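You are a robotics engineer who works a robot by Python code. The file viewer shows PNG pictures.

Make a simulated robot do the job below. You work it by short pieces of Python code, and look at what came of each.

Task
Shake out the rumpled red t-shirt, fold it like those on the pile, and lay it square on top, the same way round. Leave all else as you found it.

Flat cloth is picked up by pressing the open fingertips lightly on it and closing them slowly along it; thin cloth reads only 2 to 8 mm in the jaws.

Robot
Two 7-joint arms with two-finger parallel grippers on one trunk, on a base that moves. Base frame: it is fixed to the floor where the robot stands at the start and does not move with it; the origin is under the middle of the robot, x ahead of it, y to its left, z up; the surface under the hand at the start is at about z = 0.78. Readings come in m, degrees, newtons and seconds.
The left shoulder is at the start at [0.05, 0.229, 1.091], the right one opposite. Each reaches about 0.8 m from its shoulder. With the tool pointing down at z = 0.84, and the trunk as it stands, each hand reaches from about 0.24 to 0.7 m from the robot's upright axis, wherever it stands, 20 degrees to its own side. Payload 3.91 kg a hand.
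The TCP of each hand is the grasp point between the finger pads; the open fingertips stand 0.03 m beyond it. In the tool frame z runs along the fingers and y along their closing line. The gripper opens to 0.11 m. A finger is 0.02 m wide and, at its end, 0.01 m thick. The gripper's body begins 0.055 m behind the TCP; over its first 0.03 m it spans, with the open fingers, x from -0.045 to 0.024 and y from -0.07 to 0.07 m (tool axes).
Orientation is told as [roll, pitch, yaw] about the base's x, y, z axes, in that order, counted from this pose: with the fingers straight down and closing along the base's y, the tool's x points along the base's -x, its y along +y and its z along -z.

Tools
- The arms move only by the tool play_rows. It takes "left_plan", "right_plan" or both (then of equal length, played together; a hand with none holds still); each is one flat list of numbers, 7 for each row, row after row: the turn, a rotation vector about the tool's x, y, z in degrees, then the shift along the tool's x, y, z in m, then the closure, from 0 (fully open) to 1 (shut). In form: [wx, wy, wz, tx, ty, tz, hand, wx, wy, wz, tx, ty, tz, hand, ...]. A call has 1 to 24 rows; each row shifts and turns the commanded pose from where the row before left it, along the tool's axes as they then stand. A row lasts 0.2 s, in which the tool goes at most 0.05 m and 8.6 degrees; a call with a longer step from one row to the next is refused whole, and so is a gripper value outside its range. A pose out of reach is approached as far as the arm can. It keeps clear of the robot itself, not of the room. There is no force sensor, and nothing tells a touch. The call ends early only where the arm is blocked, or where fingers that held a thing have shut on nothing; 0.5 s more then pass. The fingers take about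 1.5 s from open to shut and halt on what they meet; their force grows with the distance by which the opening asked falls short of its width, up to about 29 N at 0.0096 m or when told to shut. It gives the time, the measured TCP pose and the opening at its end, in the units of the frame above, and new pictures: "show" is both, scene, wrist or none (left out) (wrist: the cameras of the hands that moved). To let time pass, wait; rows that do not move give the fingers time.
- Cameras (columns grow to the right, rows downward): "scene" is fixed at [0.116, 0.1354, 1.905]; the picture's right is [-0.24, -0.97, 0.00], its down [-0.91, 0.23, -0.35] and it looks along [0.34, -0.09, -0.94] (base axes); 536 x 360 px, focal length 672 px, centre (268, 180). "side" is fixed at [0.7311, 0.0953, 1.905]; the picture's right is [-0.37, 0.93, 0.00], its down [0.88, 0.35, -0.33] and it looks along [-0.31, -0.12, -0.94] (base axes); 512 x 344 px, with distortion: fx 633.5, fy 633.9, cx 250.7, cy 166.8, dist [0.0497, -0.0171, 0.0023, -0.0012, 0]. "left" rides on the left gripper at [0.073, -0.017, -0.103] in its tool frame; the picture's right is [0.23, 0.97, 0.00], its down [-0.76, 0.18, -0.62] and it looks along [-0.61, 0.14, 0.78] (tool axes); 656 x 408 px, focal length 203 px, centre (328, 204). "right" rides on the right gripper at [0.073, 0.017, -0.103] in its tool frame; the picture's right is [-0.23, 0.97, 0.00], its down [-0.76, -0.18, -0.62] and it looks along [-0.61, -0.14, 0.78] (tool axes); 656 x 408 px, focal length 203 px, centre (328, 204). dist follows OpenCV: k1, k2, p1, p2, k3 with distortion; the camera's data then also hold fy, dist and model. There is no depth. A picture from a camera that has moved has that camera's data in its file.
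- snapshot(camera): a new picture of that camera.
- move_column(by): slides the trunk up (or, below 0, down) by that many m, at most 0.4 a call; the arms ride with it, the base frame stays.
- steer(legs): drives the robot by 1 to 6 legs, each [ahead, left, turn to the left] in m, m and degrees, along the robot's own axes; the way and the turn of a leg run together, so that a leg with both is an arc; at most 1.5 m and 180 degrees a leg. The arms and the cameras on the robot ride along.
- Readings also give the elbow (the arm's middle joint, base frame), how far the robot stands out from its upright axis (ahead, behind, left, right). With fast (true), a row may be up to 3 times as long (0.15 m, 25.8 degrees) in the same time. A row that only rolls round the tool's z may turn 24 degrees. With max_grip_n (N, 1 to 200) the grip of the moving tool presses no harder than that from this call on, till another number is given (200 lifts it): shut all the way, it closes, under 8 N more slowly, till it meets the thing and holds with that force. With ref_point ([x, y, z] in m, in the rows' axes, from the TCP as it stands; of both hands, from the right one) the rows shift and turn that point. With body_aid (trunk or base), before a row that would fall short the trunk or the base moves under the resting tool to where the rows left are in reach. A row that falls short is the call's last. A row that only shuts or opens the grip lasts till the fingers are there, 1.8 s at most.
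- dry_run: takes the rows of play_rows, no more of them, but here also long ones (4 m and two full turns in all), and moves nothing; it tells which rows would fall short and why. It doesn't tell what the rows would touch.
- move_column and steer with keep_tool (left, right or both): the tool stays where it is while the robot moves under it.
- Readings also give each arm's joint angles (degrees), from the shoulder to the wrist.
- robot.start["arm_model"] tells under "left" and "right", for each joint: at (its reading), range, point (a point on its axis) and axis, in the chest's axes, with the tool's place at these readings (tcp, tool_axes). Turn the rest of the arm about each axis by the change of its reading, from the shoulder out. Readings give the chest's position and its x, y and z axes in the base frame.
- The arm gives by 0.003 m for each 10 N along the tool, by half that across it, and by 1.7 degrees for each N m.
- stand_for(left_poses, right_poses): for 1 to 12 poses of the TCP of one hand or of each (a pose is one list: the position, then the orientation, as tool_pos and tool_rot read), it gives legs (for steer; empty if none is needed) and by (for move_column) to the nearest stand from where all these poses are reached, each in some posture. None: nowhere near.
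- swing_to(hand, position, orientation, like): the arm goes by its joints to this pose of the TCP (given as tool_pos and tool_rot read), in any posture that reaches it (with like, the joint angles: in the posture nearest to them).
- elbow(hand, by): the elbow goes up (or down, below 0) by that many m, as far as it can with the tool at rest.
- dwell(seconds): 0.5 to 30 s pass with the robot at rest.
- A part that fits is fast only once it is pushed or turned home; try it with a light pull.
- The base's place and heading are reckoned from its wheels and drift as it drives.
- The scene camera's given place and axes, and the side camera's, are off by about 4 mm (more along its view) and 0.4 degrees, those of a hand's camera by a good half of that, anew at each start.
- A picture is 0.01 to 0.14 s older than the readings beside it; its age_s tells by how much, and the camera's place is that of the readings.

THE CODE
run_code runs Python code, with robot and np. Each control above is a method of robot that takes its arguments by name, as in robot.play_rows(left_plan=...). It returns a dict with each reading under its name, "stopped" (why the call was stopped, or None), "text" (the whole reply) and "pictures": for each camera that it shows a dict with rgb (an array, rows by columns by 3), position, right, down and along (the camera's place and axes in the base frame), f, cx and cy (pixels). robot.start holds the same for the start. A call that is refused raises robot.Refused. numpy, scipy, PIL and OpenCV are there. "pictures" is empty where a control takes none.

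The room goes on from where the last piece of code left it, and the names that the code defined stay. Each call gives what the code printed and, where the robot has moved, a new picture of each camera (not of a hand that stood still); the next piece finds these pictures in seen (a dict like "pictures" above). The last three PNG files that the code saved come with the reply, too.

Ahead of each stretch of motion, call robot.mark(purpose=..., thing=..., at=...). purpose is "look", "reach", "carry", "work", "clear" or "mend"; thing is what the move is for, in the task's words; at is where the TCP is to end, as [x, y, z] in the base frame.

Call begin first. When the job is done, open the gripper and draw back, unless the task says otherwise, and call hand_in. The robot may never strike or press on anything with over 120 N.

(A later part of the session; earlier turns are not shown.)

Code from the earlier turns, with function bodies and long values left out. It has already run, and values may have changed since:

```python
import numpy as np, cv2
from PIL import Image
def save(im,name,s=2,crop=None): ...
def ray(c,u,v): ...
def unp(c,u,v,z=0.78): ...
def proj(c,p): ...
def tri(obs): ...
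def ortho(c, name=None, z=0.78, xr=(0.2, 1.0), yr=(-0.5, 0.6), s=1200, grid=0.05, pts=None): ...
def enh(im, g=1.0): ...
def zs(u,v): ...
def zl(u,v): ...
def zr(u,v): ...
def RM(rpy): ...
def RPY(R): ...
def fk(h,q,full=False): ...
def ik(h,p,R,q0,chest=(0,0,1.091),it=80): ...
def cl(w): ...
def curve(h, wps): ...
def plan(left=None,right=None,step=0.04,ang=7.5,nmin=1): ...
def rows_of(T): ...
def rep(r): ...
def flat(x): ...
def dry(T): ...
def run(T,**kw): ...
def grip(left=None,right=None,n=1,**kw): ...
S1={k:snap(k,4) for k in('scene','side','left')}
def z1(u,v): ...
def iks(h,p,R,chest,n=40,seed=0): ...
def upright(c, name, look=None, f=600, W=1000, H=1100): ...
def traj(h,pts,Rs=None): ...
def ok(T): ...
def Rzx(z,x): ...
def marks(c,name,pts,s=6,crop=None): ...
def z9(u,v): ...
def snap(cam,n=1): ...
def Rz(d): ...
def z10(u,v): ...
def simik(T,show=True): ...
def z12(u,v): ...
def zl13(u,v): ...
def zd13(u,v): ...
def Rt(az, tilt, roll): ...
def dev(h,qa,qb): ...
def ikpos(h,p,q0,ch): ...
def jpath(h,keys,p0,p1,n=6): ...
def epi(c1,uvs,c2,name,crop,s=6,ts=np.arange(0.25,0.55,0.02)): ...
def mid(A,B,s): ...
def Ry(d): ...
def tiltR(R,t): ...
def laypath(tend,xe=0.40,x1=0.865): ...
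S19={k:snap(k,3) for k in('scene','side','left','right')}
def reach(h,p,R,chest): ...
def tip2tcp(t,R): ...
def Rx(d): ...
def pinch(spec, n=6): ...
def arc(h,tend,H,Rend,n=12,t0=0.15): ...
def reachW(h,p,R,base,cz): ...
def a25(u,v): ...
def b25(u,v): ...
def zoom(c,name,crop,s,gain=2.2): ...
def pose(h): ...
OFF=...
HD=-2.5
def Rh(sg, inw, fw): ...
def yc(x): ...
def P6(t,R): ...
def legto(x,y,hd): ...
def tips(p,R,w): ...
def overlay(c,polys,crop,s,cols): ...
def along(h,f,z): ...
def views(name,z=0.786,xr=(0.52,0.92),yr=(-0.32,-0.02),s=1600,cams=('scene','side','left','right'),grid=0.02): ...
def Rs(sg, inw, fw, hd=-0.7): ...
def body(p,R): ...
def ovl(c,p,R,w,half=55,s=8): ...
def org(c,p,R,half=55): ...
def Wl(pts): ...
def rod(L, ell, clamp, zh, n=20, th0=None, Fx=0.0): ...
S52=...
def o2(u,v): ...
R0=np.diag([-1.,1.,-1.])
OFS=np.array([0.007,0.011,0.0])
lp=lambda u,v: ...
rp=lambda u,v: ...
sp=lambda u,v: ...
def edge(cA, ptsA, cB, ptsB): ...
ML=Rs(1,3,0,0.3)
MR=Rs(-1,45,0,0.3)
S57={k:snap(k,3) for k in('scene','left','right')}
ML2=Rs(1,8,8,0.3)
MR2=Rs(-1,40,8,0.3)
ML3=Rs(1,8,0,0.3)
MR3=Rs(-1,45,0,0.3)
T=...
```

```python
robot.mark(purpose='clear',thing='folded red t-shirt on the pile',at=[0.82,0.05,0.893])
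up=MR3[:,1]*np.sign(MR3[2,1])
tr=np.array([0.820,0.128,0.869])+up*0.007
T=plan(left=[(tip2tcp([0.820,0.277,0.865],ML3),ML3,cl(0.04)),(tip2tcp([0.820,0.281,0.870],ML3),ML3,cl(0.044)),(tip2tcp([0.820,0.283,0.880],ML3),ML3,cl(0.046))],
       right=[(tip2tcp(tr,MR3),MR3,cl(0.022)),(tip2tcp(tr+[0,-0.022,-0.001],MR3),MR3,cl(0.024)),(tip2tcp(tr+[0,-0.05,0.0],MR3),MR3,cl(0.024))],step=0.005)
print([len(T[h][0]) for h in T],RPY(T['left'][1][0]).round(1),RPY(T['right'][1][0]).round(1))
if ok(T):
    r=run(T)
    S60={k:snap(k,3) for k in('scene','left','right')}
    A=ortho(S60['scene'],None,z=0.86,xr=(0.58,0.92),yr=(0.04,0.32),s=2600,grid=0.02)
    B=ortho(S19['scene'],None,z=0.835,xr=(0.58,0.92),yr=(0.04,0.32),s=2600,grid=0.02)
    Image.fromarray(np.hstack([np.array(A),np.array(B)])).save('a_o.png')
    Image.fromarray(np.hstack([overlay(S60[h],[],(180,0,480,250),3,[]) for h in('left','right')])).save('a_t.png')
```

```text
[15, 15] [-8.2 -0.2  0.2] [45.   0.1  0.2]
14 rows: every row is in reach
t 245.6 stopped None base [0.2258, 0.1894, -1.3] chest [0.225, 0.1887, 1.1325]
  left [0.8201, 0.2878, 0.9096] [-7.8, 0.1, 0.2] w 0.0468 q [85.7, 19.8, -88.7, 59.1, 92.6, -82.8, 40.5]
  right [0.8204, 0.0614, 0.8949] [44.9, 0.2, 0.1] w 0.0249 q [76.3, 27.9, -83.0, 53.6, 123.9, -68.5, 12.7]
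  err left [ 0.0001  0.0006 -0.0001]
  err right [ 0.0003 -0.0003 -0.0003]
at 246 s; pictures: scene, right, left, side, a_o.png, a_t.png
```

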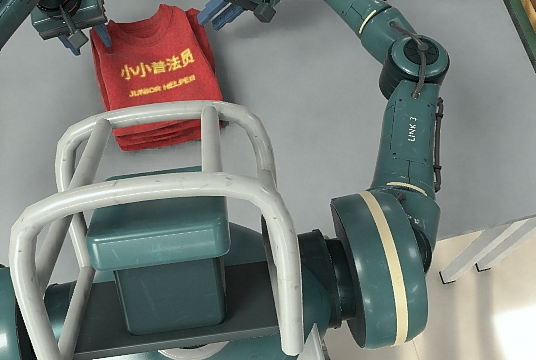

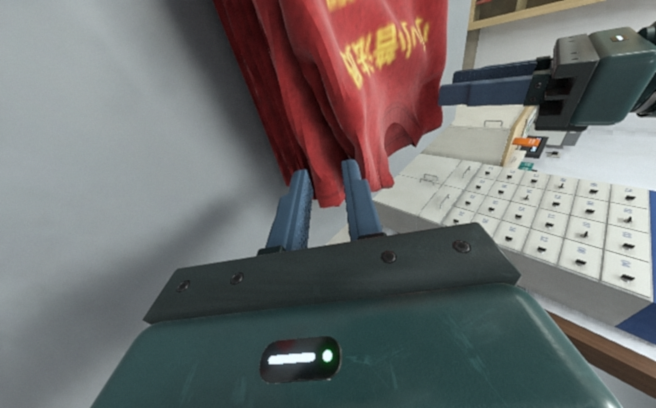

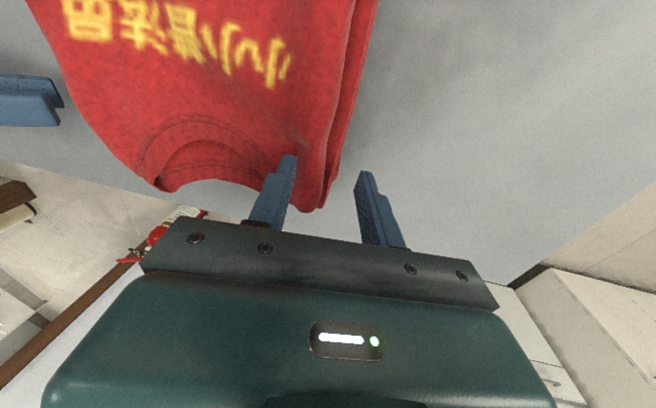

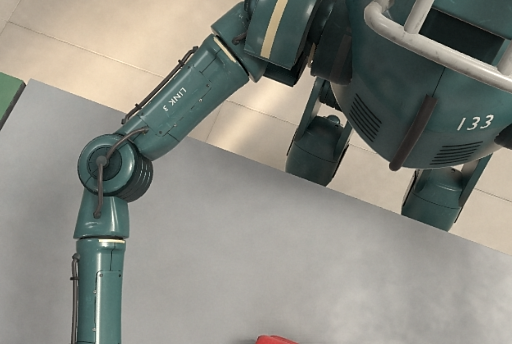

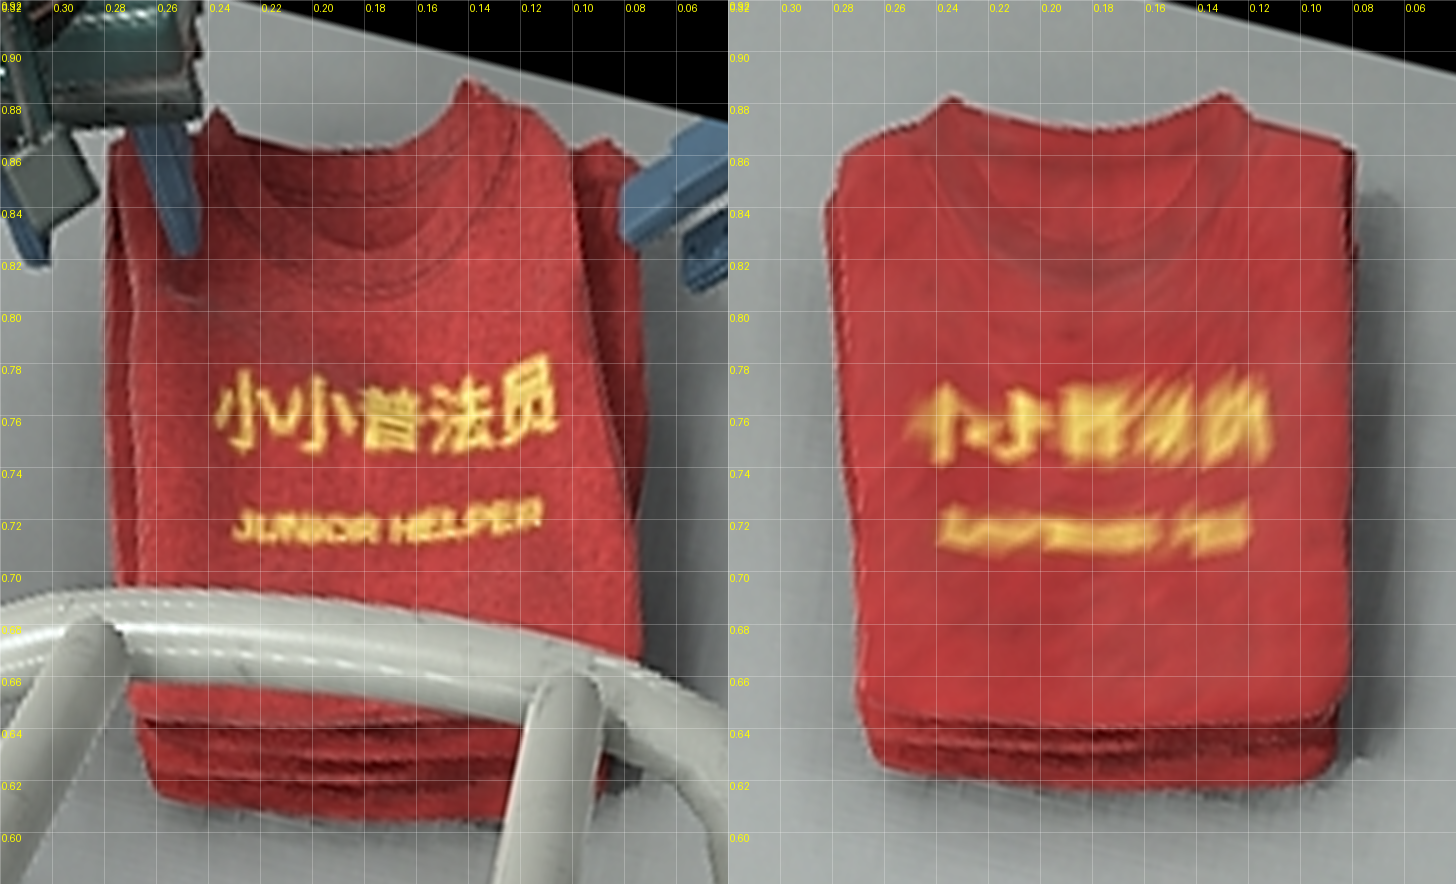

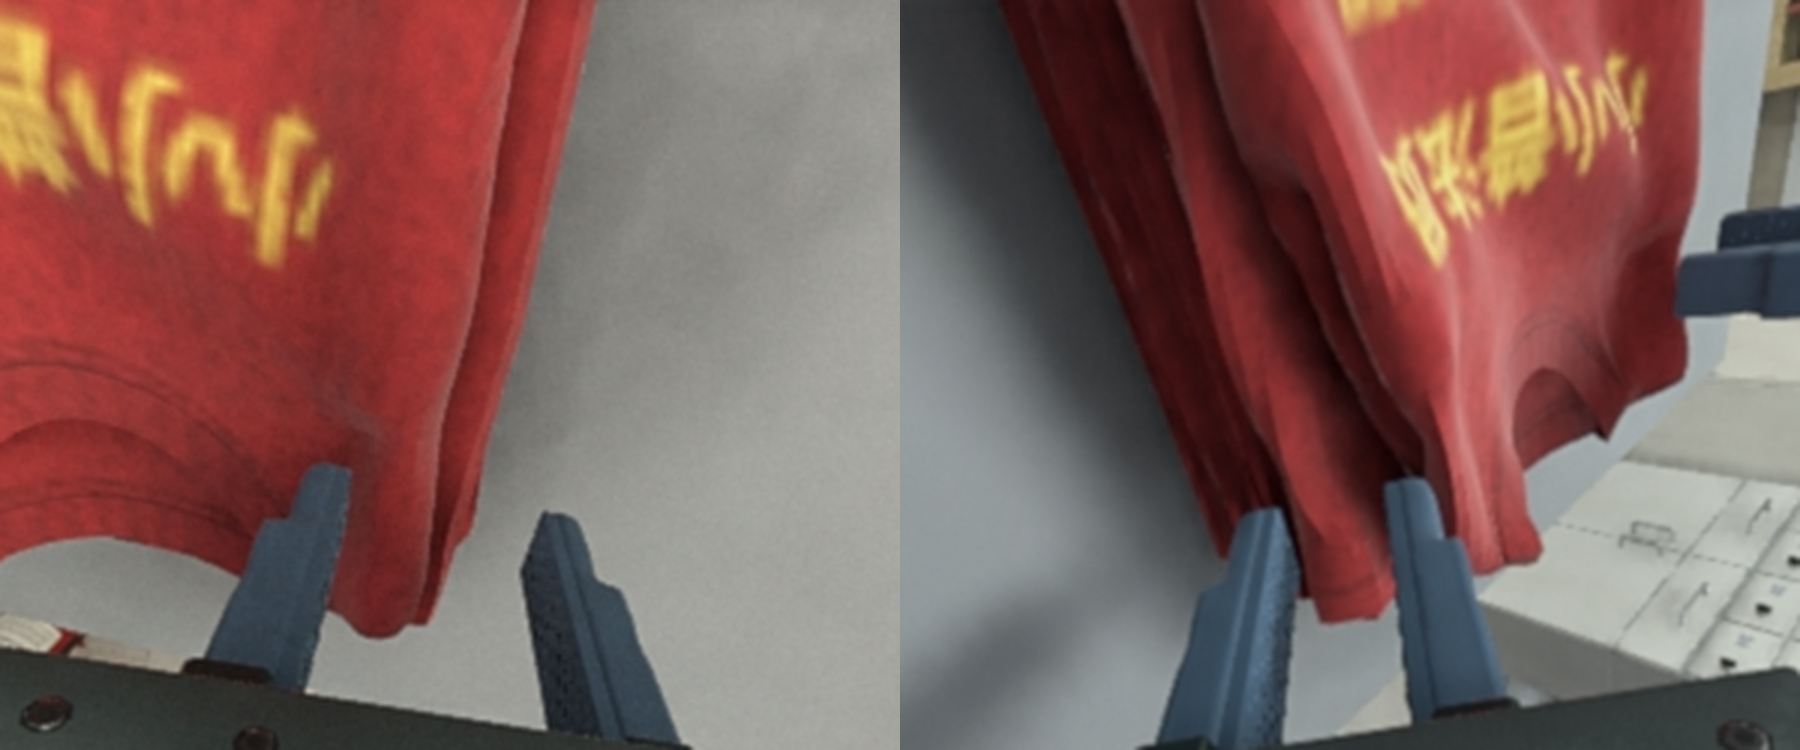

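```python
S61={k:snap(k,5) for k in('scene','left','right')}
U=upright(S61['right'],'a_u.png',look=[0.80,0.12,0.86],f=1100,W=1300,H=1000)
save(S61['left']['rgb'],'a_l.png',4,(0,0,400,240))
save(S61['scene']['rgb'],'a_c.png',7,(75,0,245,165))
```

```text
at 246 s; pictures: a_u.png, a_l.png, a_c.png
```

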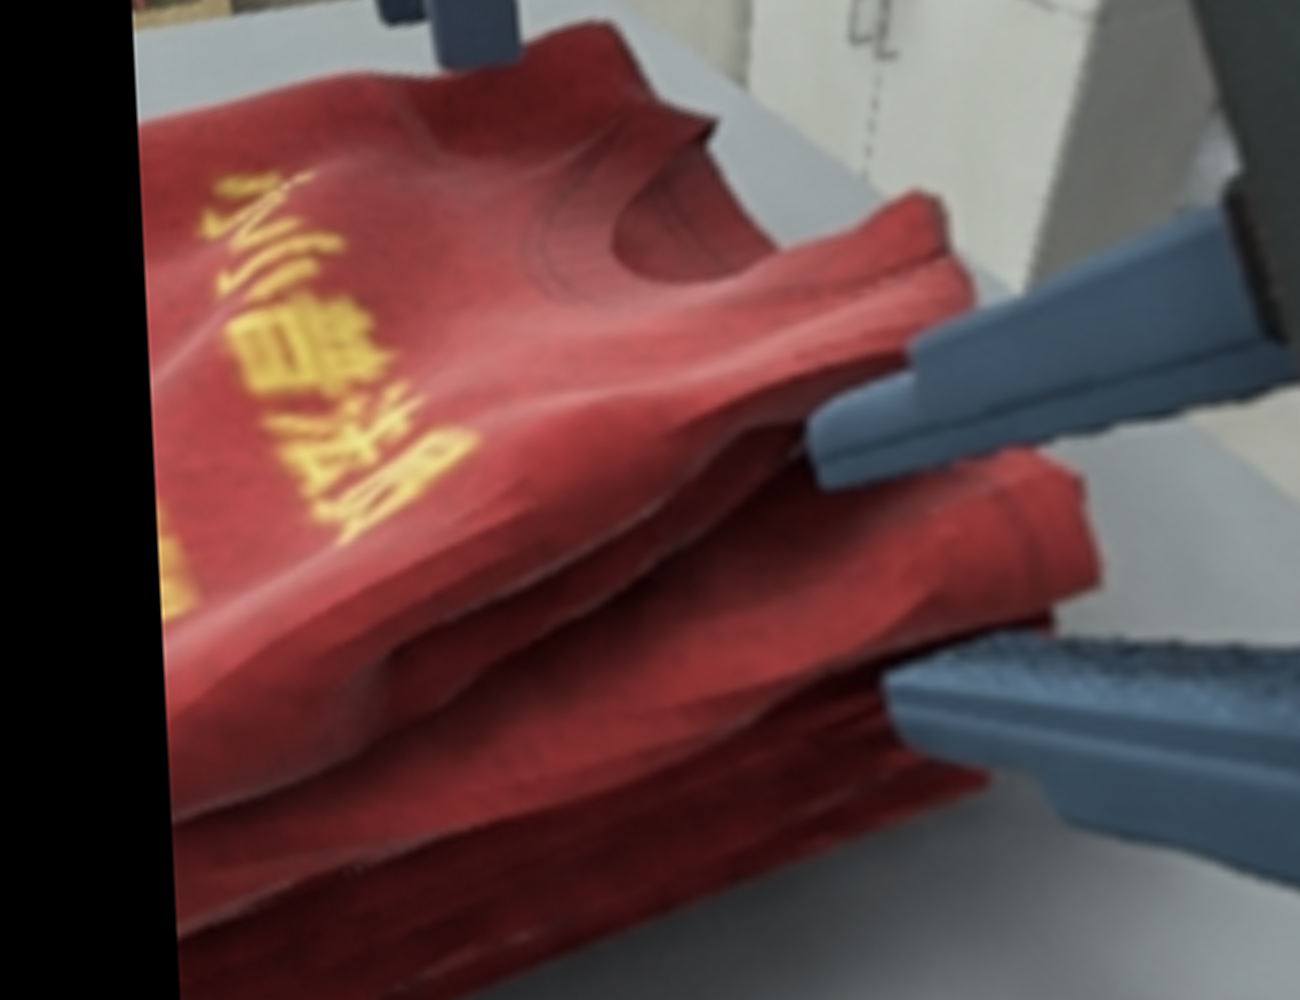

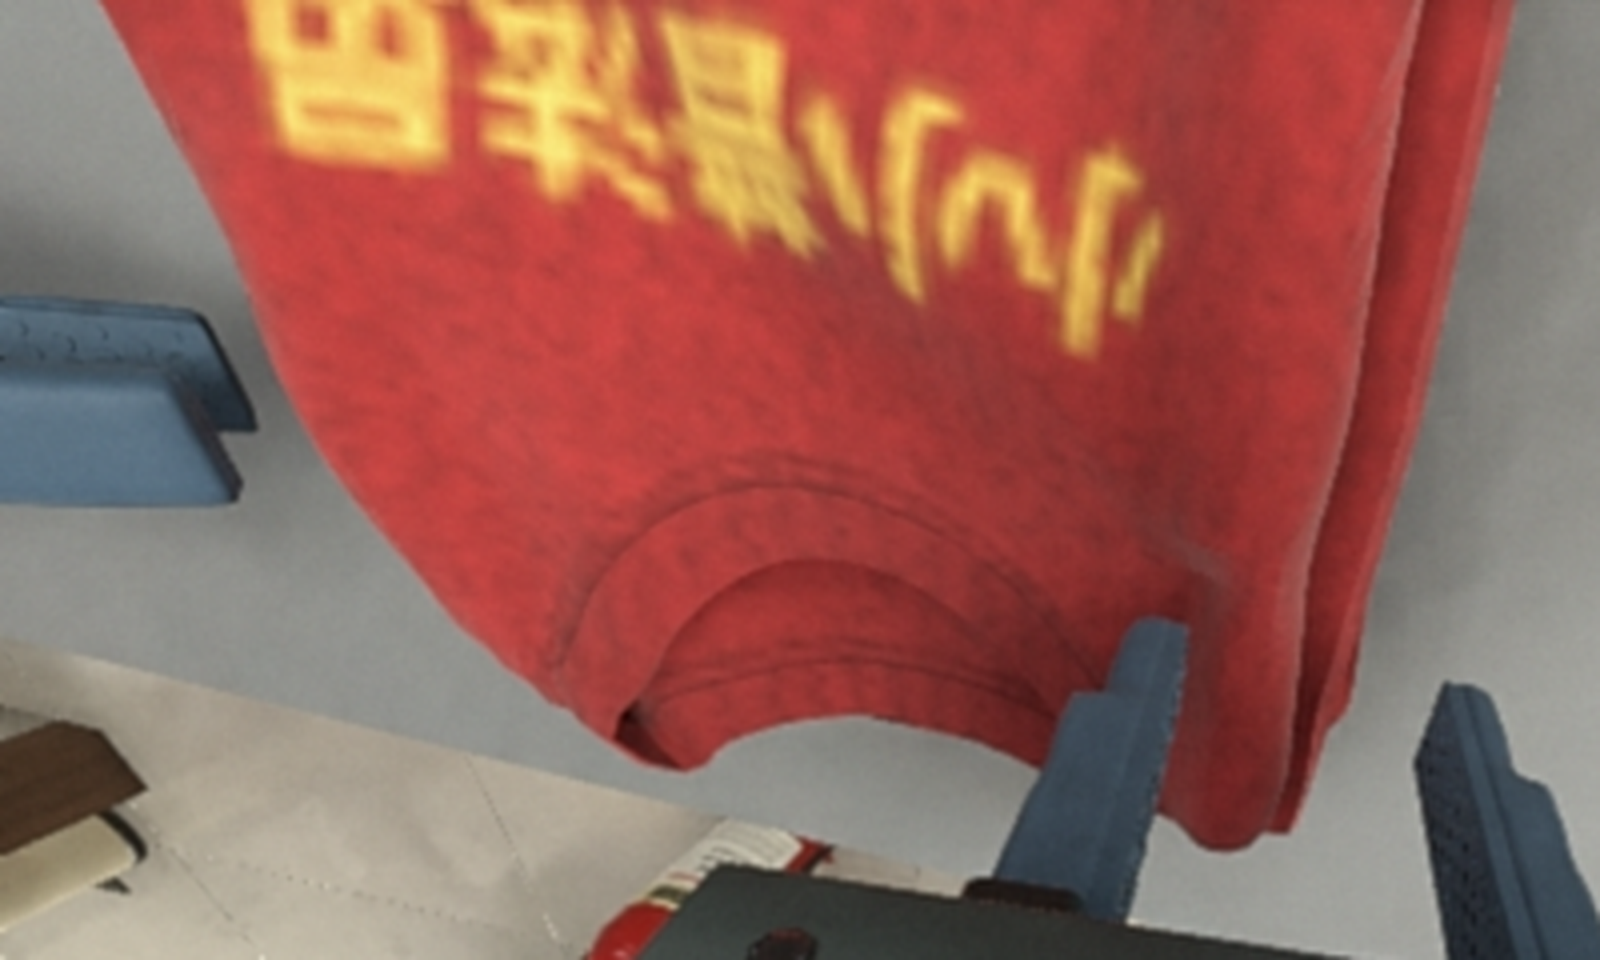

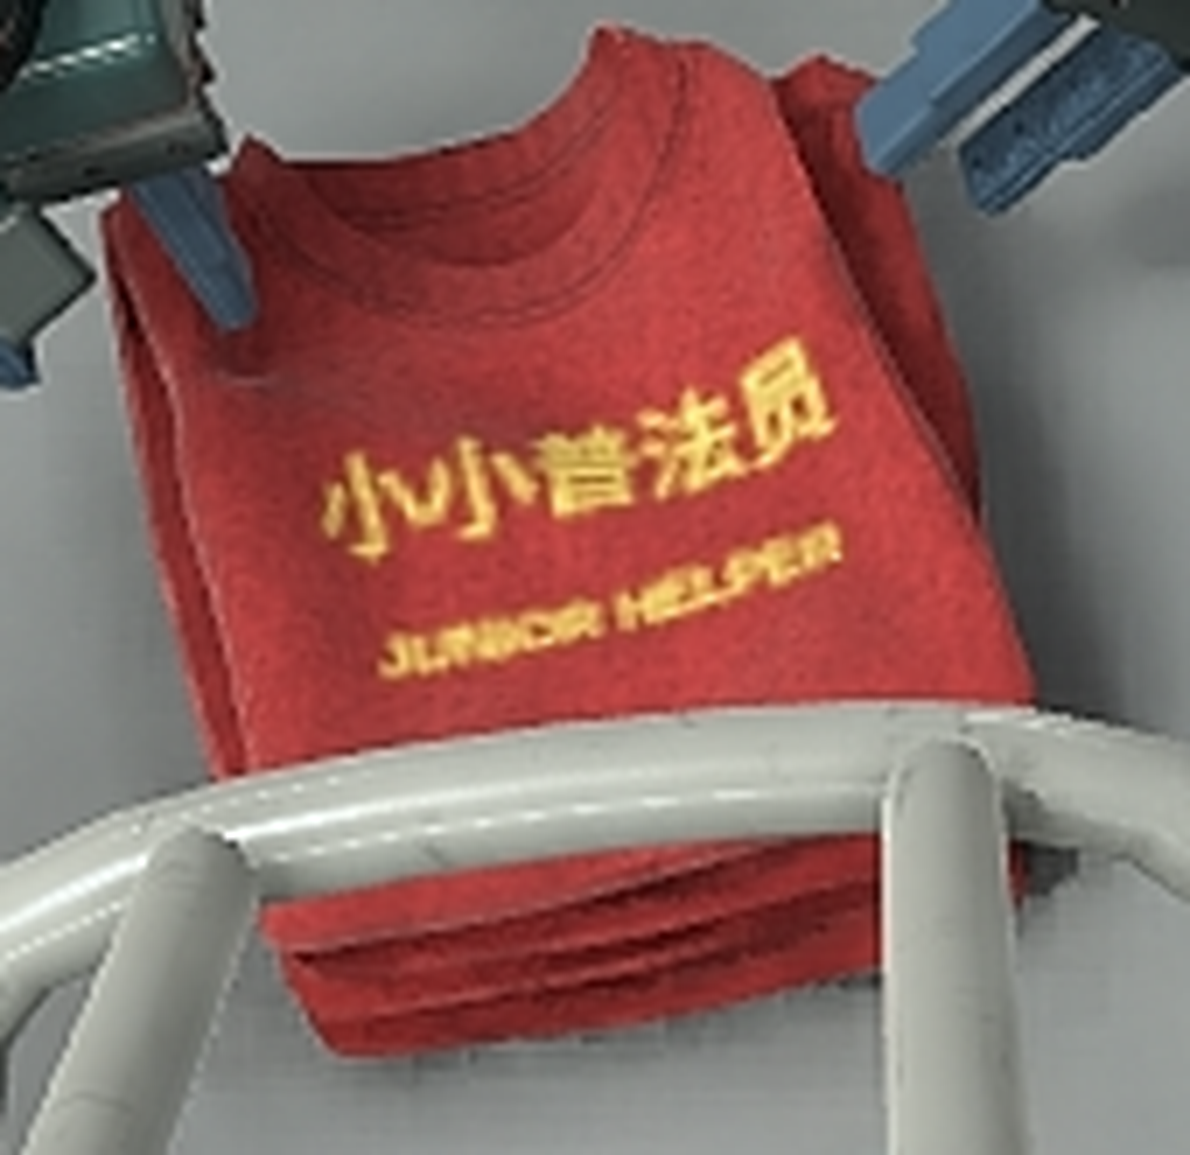

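```python
C_=dict(S61['scene']);C_['position']=np.array(C_['position'])+OFS
L_=S61['left'];U_=U
lp=lambda u,v:(L_,u/4-0.5,v/4-0.5)
upx=lambda u,v:(U_,u,v)
sp=lambda u,v:(C_,75+u/7-0.5,v/7-0.5)
P={'yuan top right':[lp(283,155),upx(480,440),sp(800,340)],
   'yuan bottom right':[lp(245,5),upx(345,540),sp(832,430)],
   'xiao top':[lp(1082,357),upx(280,176),sp(357,452)],
   'xiao2 top':[lp(920,300),upx(343,243),sp(470,438)],
   'right tip':[lp(680,770),upx(925,193),sp(603,27)],
   'left tip':[upx(716,121),sp(250,135)],
   'neck front':[lp(810,560),upx(613,235),sp(480,263)],
   'hem right':[upx(1083,478),sp(822,56)],
   'R of HELPER':[upx(188,615),sp(842,560)]}
for k,v in P.items():
    a=tri(v);print(k,a[0].round(3),np.round(a[1],4))
print('upper crease');edge(C_,[sp(790,130),sp(830,230),sp(880,340),sp(930,435),sp(975,515)],U_,[upx(960,345),upx(870,357),upx(740,420),upx(640,515),upx(520,580),upx(400,650),upx(340,745),upx(180,820)])
print('lower half edge');edge(C_,[sp(900,200),sp(945,300),sp(972,400),sp(978,490)],U_,[upx(1100,585),upx(960,620),upx(830,670),upx(700,745),upx(500,815),upx(300,885),upx(180,935)])
```

```text
yuan top right [0.777 0.12  0.883] [0.0039 0.003  0.0012]
yuan bottom right [0.757 0.116 0.875] [0.0079 0.0045 0.0038]
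xiao top [0.773 0.235 0.874] [0.0053 0.008  0.0028]
xiao2 top [0.775 0.207 0.87 ] [0.0027 0.0035 0.001 ]
right tip [0.877 0.154 0.884] [0.003  0.0046 0.0029]
left tip [0.881 0.248 0.86 ] [0.0041 0.0041]
neck front [0.824 0.189 0.872] [0.0058 0.0048 0.006 ]
hem right [0.872 0.098 0.858] [0.0023 0.0023]
R of HELPER [0.727 0.124 0.859] [0.0023 0.0023]
upper crease
   [0.836 0.111 0.884] 1.0
   [0.806 0.107 0.882] 1.63
   [0.776 0.101 0.874] 1.34
   [0.75  0.094 0.867] 1.45
   [0.726 0.088 0.864] 1.08
lower half edge
   [0.833 0.086 0.848] 0.56
   [0.798 0.081 0.852] 0.62
   [0.767 0.081 0.851] 0.99
   [0.744 0.085 0.846] 0.66
at 246 s; pictures: none, as the robot has not moved
```

```python
assert np.allclose(R0,np.diag([-1,1,-1]))
Rk=Rz(0.3-HD)@Rh(-1,4,0);print(RPY(Rk).round(1))
pb,Rb_=pose('right');pa,Ra_=pose('left')
wr=[(tip2tcp([0.818,0.078,0.905],mid(Rb_,Rk,0.3)),mid(Rb_,Rk,0.3),cl(0.03)),
    (tip2tcp([0.811,0.112,0.918],mid(Rb_,Rk,0.85)),mid(Rb_,Rk,0.85),cl(0.036)),
    (tip2tcp([0.809,0.121,0.903],Rk),Rk,cl(0.036))]
wl=[(pa+[0,0.008,0.025],Ra_,cl(0.06)),(pa+[-0.02,0.06,0.06],Ra_,cl(0.09)),(pa+[-0.04,0.09,0.07],Ra_,0.0)]
T=plan(left=wl,right=wr,step=0.025,ang=8.3)
robot.mark(purpose='work',thing='pat the right edge of the folded red t-shirt flat',at=[0.809,0.119,0.884])
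if ok(T):
    r=run(T)
    good=(not r['stopped']) and np.linalg.norm(np.array(r['right_tool_pos'])-T['right'][0][-1])<0.003
    if good:
        T=plan(right=[(tip2tcp([0.809,0.121,0.853],Rk),Rk,cl(0.036))],step=0.009)
        if ok(T):
            r=run(T);OFF['right']=np.array([0,0,T['right'][0][-1][2]-r['right_tool_pos'][2]])
```

```text
[-0.  -4.  90.3]
12 rows: every row is in reach
t 248.5 stopped None base [0.2258, 0.1894, -1.3] chest [0.2251, 0.1885, 1.1321]
  left [0.7807, 0.3775, 0.9798] [-7.6, 0.2, 0.3] w 0.11 q [91.4, 37.7, -85.6, 77.1, 95.8, -90.5, 41.6]
  right [0.8088, 0.119, 0.9329] [-0.5, -3.7, 90.6] w 0.037 q [91.5, 10.2, -95.3, 55.4, 96.4, -83.9, -47.2]
  err left [ 0.0006 -0.0003  0.0002]
  err right [-0.0002  0.0001 -0.    ]
6 rows: every row is in reach
t 250.2 stopped None base [0.2258, 0.1894, -1.3] chest [0.2247, 0.1885, 1.1316]
  left [0.7807, 0.3775, 0.9799] [-7.6, 0.3, 0.3] w 0.11 q [91.5, 37.6, -85.6, 77.0, 95.8, -90.6, 41.6]
  right [0.8091, 0.1186, 0.8841] [0.3, -4.2, 90.4] w 0.0342 q [87.3, 9.3, -97.5, 53.0, 96.0, -79.5, -48.7]
  err right [ 0.0001 -0.0003  0.0012]
at 250 s; pictures: scene, right, left, side
```

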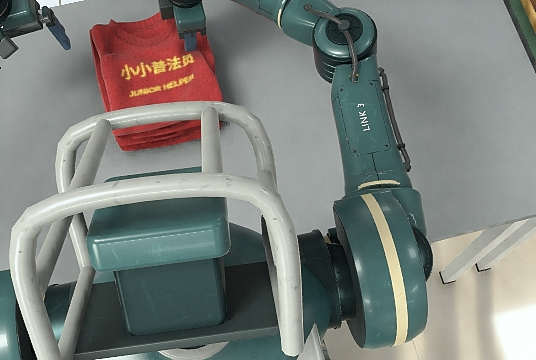

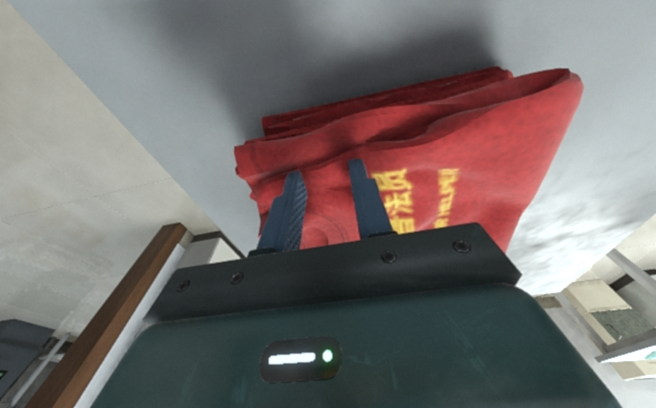

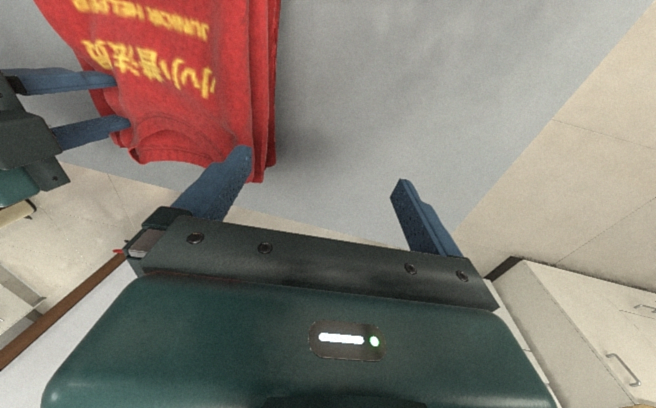

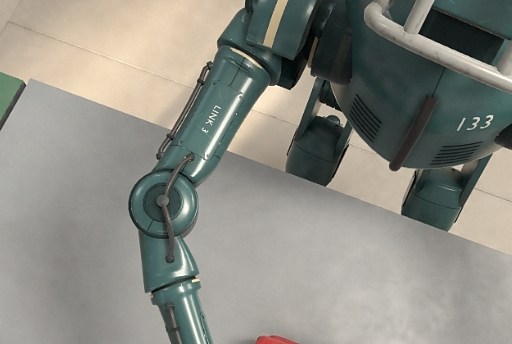

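```python
pb,Rb_=pose('right')
T=plan(right=[(pb+[0,0,0.04],Rb_,cl(0.036)),(pb+[-0.008,-0.03,0.075],Rb_,cl(0.07)),(pb+[-0.025,-0.085,0.09],Rb_,0.0)],step=0.02)
robot.mark(purpose='clear',thing='folded red t-shirt on the pile',at=[float(x) for x in T['right'][0][-1]])
if ok(T):
    r=run(T);OFF['right']=np.zeros(3)
    S62={k:snap(k,5) for k in('scene','left','right')}
    U=upright(S62['right'],'a_u.png',look=[0.77,0.14,0.85],f=1000,W=1300,H=900)
    U2=upright(S62['left'],'a_v.png',look=[0.79,0.2,0.85],f=1300,W=1200,H=900)
    save(S62['scene']['rgb'],'a_c.png',7,(75,0,245,165))
```

```text
8 rows: every row is in reach
t 252.5 stopped None base [0.2258, 0.1894, -1.3] chest [0.2248, 0.1883, 1.1317]
  left [0.7808, 0.3774, 0.98] [-7.6, 0.3, 0.3] w 0.11 q [91.5, 37.6, -85.6, 77.0, 95.8, -90.6, 41.5]
  right [0.7833, 0.0341, 0.9733] [0.1, -4.3, 90.4] w 0.1098 q [96.8, 26.5, -95.7, 71.1, 99.9, -86.7, -47.7]
  err right [-0.0008  0.0005  0.0004]
at 253 s; pictures: scene, right, side, a_u.png, a_v.png, a_c.png
```

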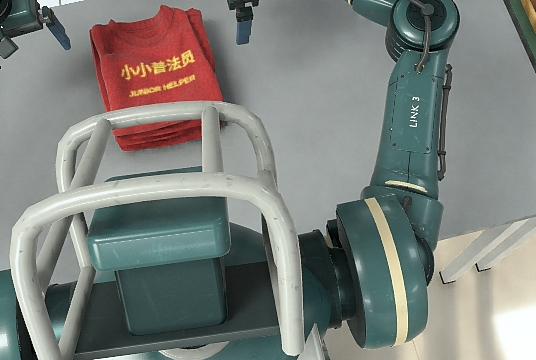

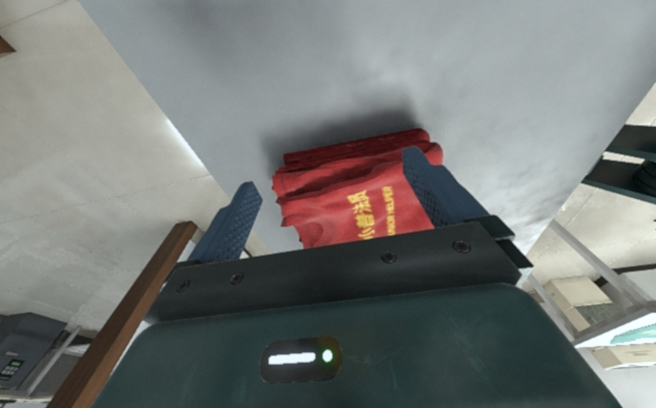

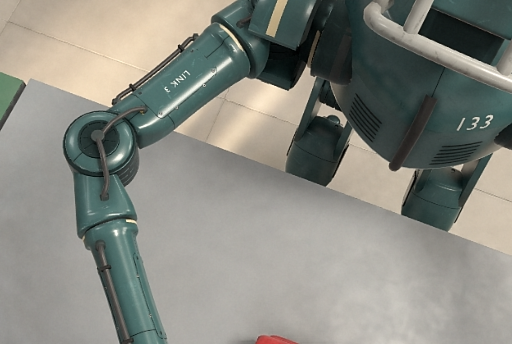

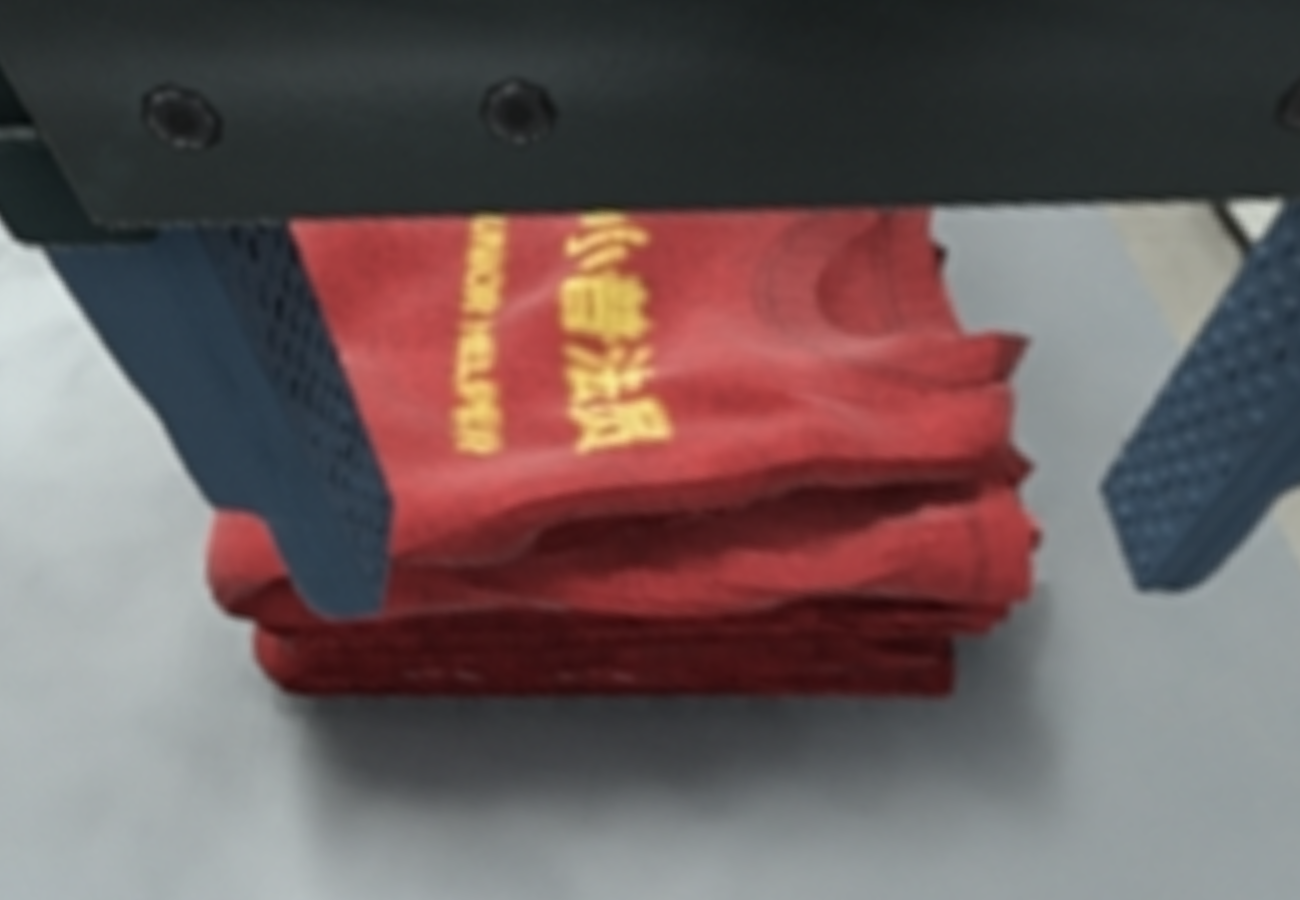

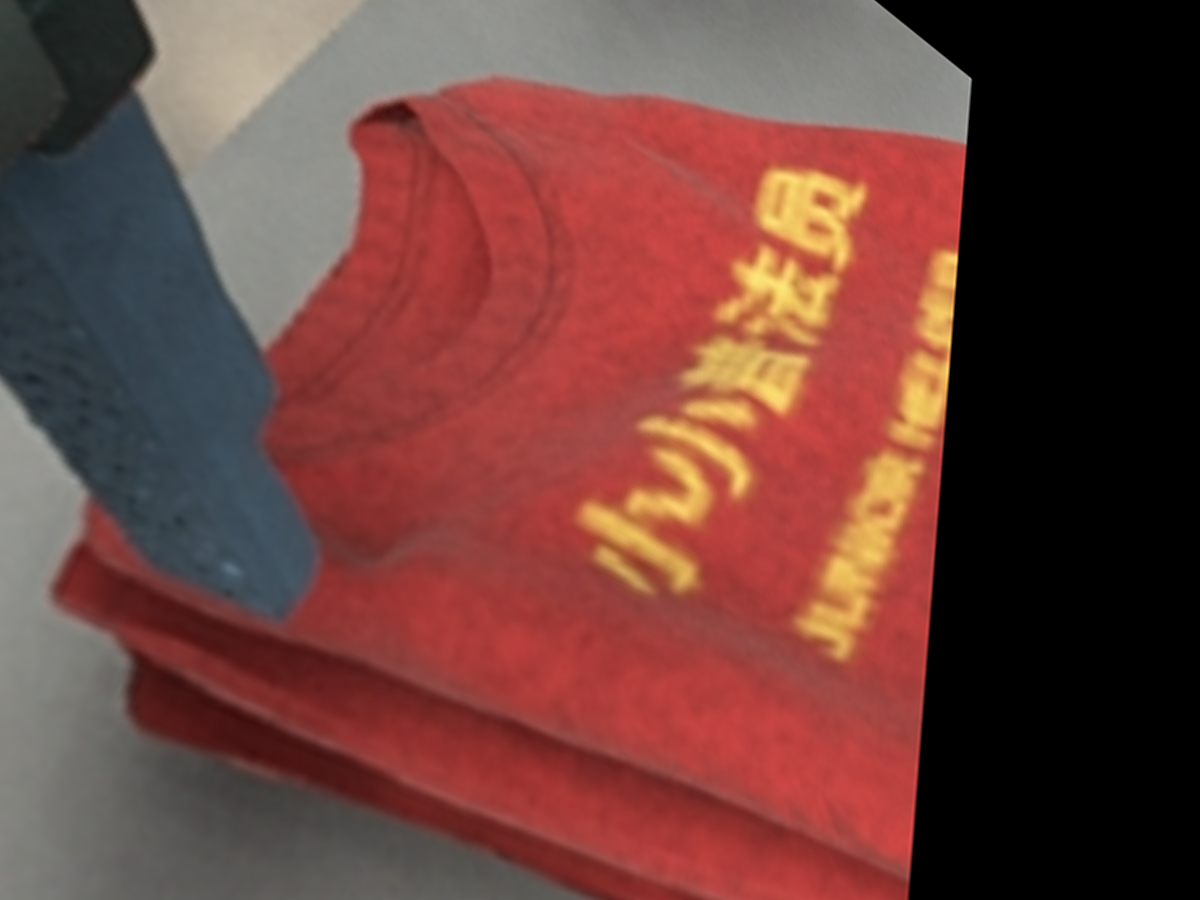

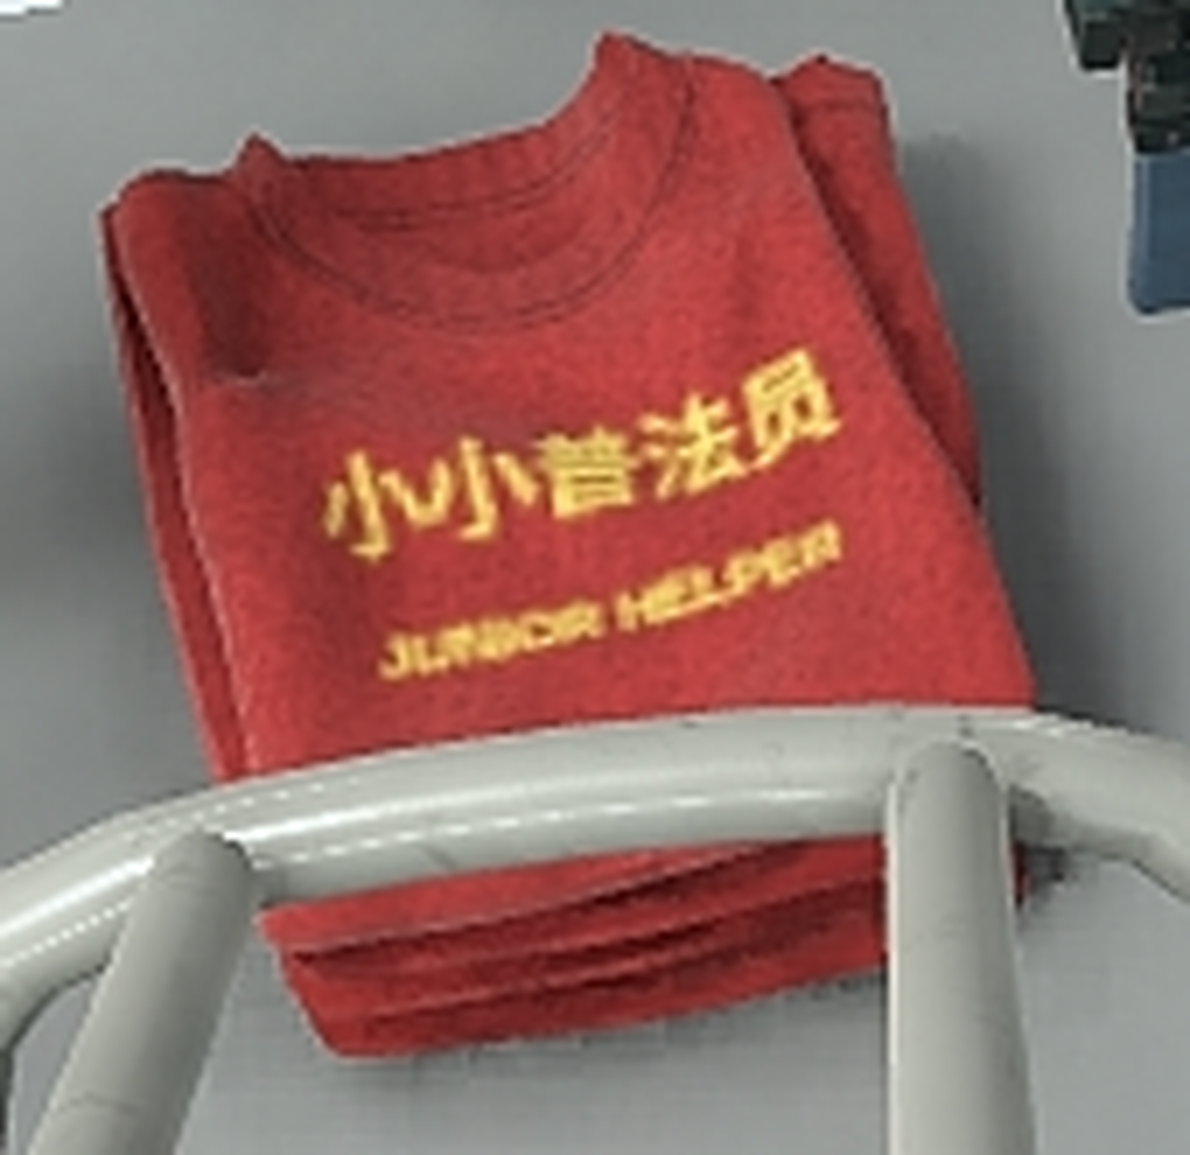

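```python
robot.mark(purpose='clear',thing='the pile of t-shirts',at=[0.563,0.039,0.973])
r=robot.steer(legs=[[-0.22,0,0]]);rep(r)
S63={k:snap(k,5) for k in('scene','side','left','right')}
A=ortho(S63['scene'],None,z=0.858,xr=(0.58,0.92),yr=(0.04,0.32),s=2600,grid=0.02)
B=ortho(S19['scene'],None,z=0.835,xr=(0.58,0.92),yr=(0.04,0.32),s=2600,grid=0.02)
Image.fromarray(np.hstack([np.array(A),np.array(B)])).save('a_o.png')
Image.fromarray(np.vstack([cv2.resize(S1['scene']['rgb'],None,fx=1.8,fy=1.8),cv2.resize(S63['scene']['rgb'],None,fx=1.8,fy=1.8)])).save('a_c.png')
U=upright(S63['right'],'a_u.png',look=[0.75,0.18,0.83],f=1500,W=1100,H=800)
```

```text
t 254.5 stopped None base [0.002, 0.1936, -1.5] chest [-0.0007, 0.1957, 1.1318]
  left [0.5548, 0.3834, 0.9801] [-7.6, 0.3, 0.2] w 0.11 q [91.5, 37.7, -85.6, 77.2, 95.8, -90.6, 41.7]
  right [0.5576, 0.0401, 0.9732] [0.2, -4.2, 90.3] w 0.1098 q [96.7, 26.4, -95.7, 71.0, 99.9, -86.7, -47.7]
at 254 s; pictures: scene, right, left, side, a_o.png, a_c.png, a_u.png
```

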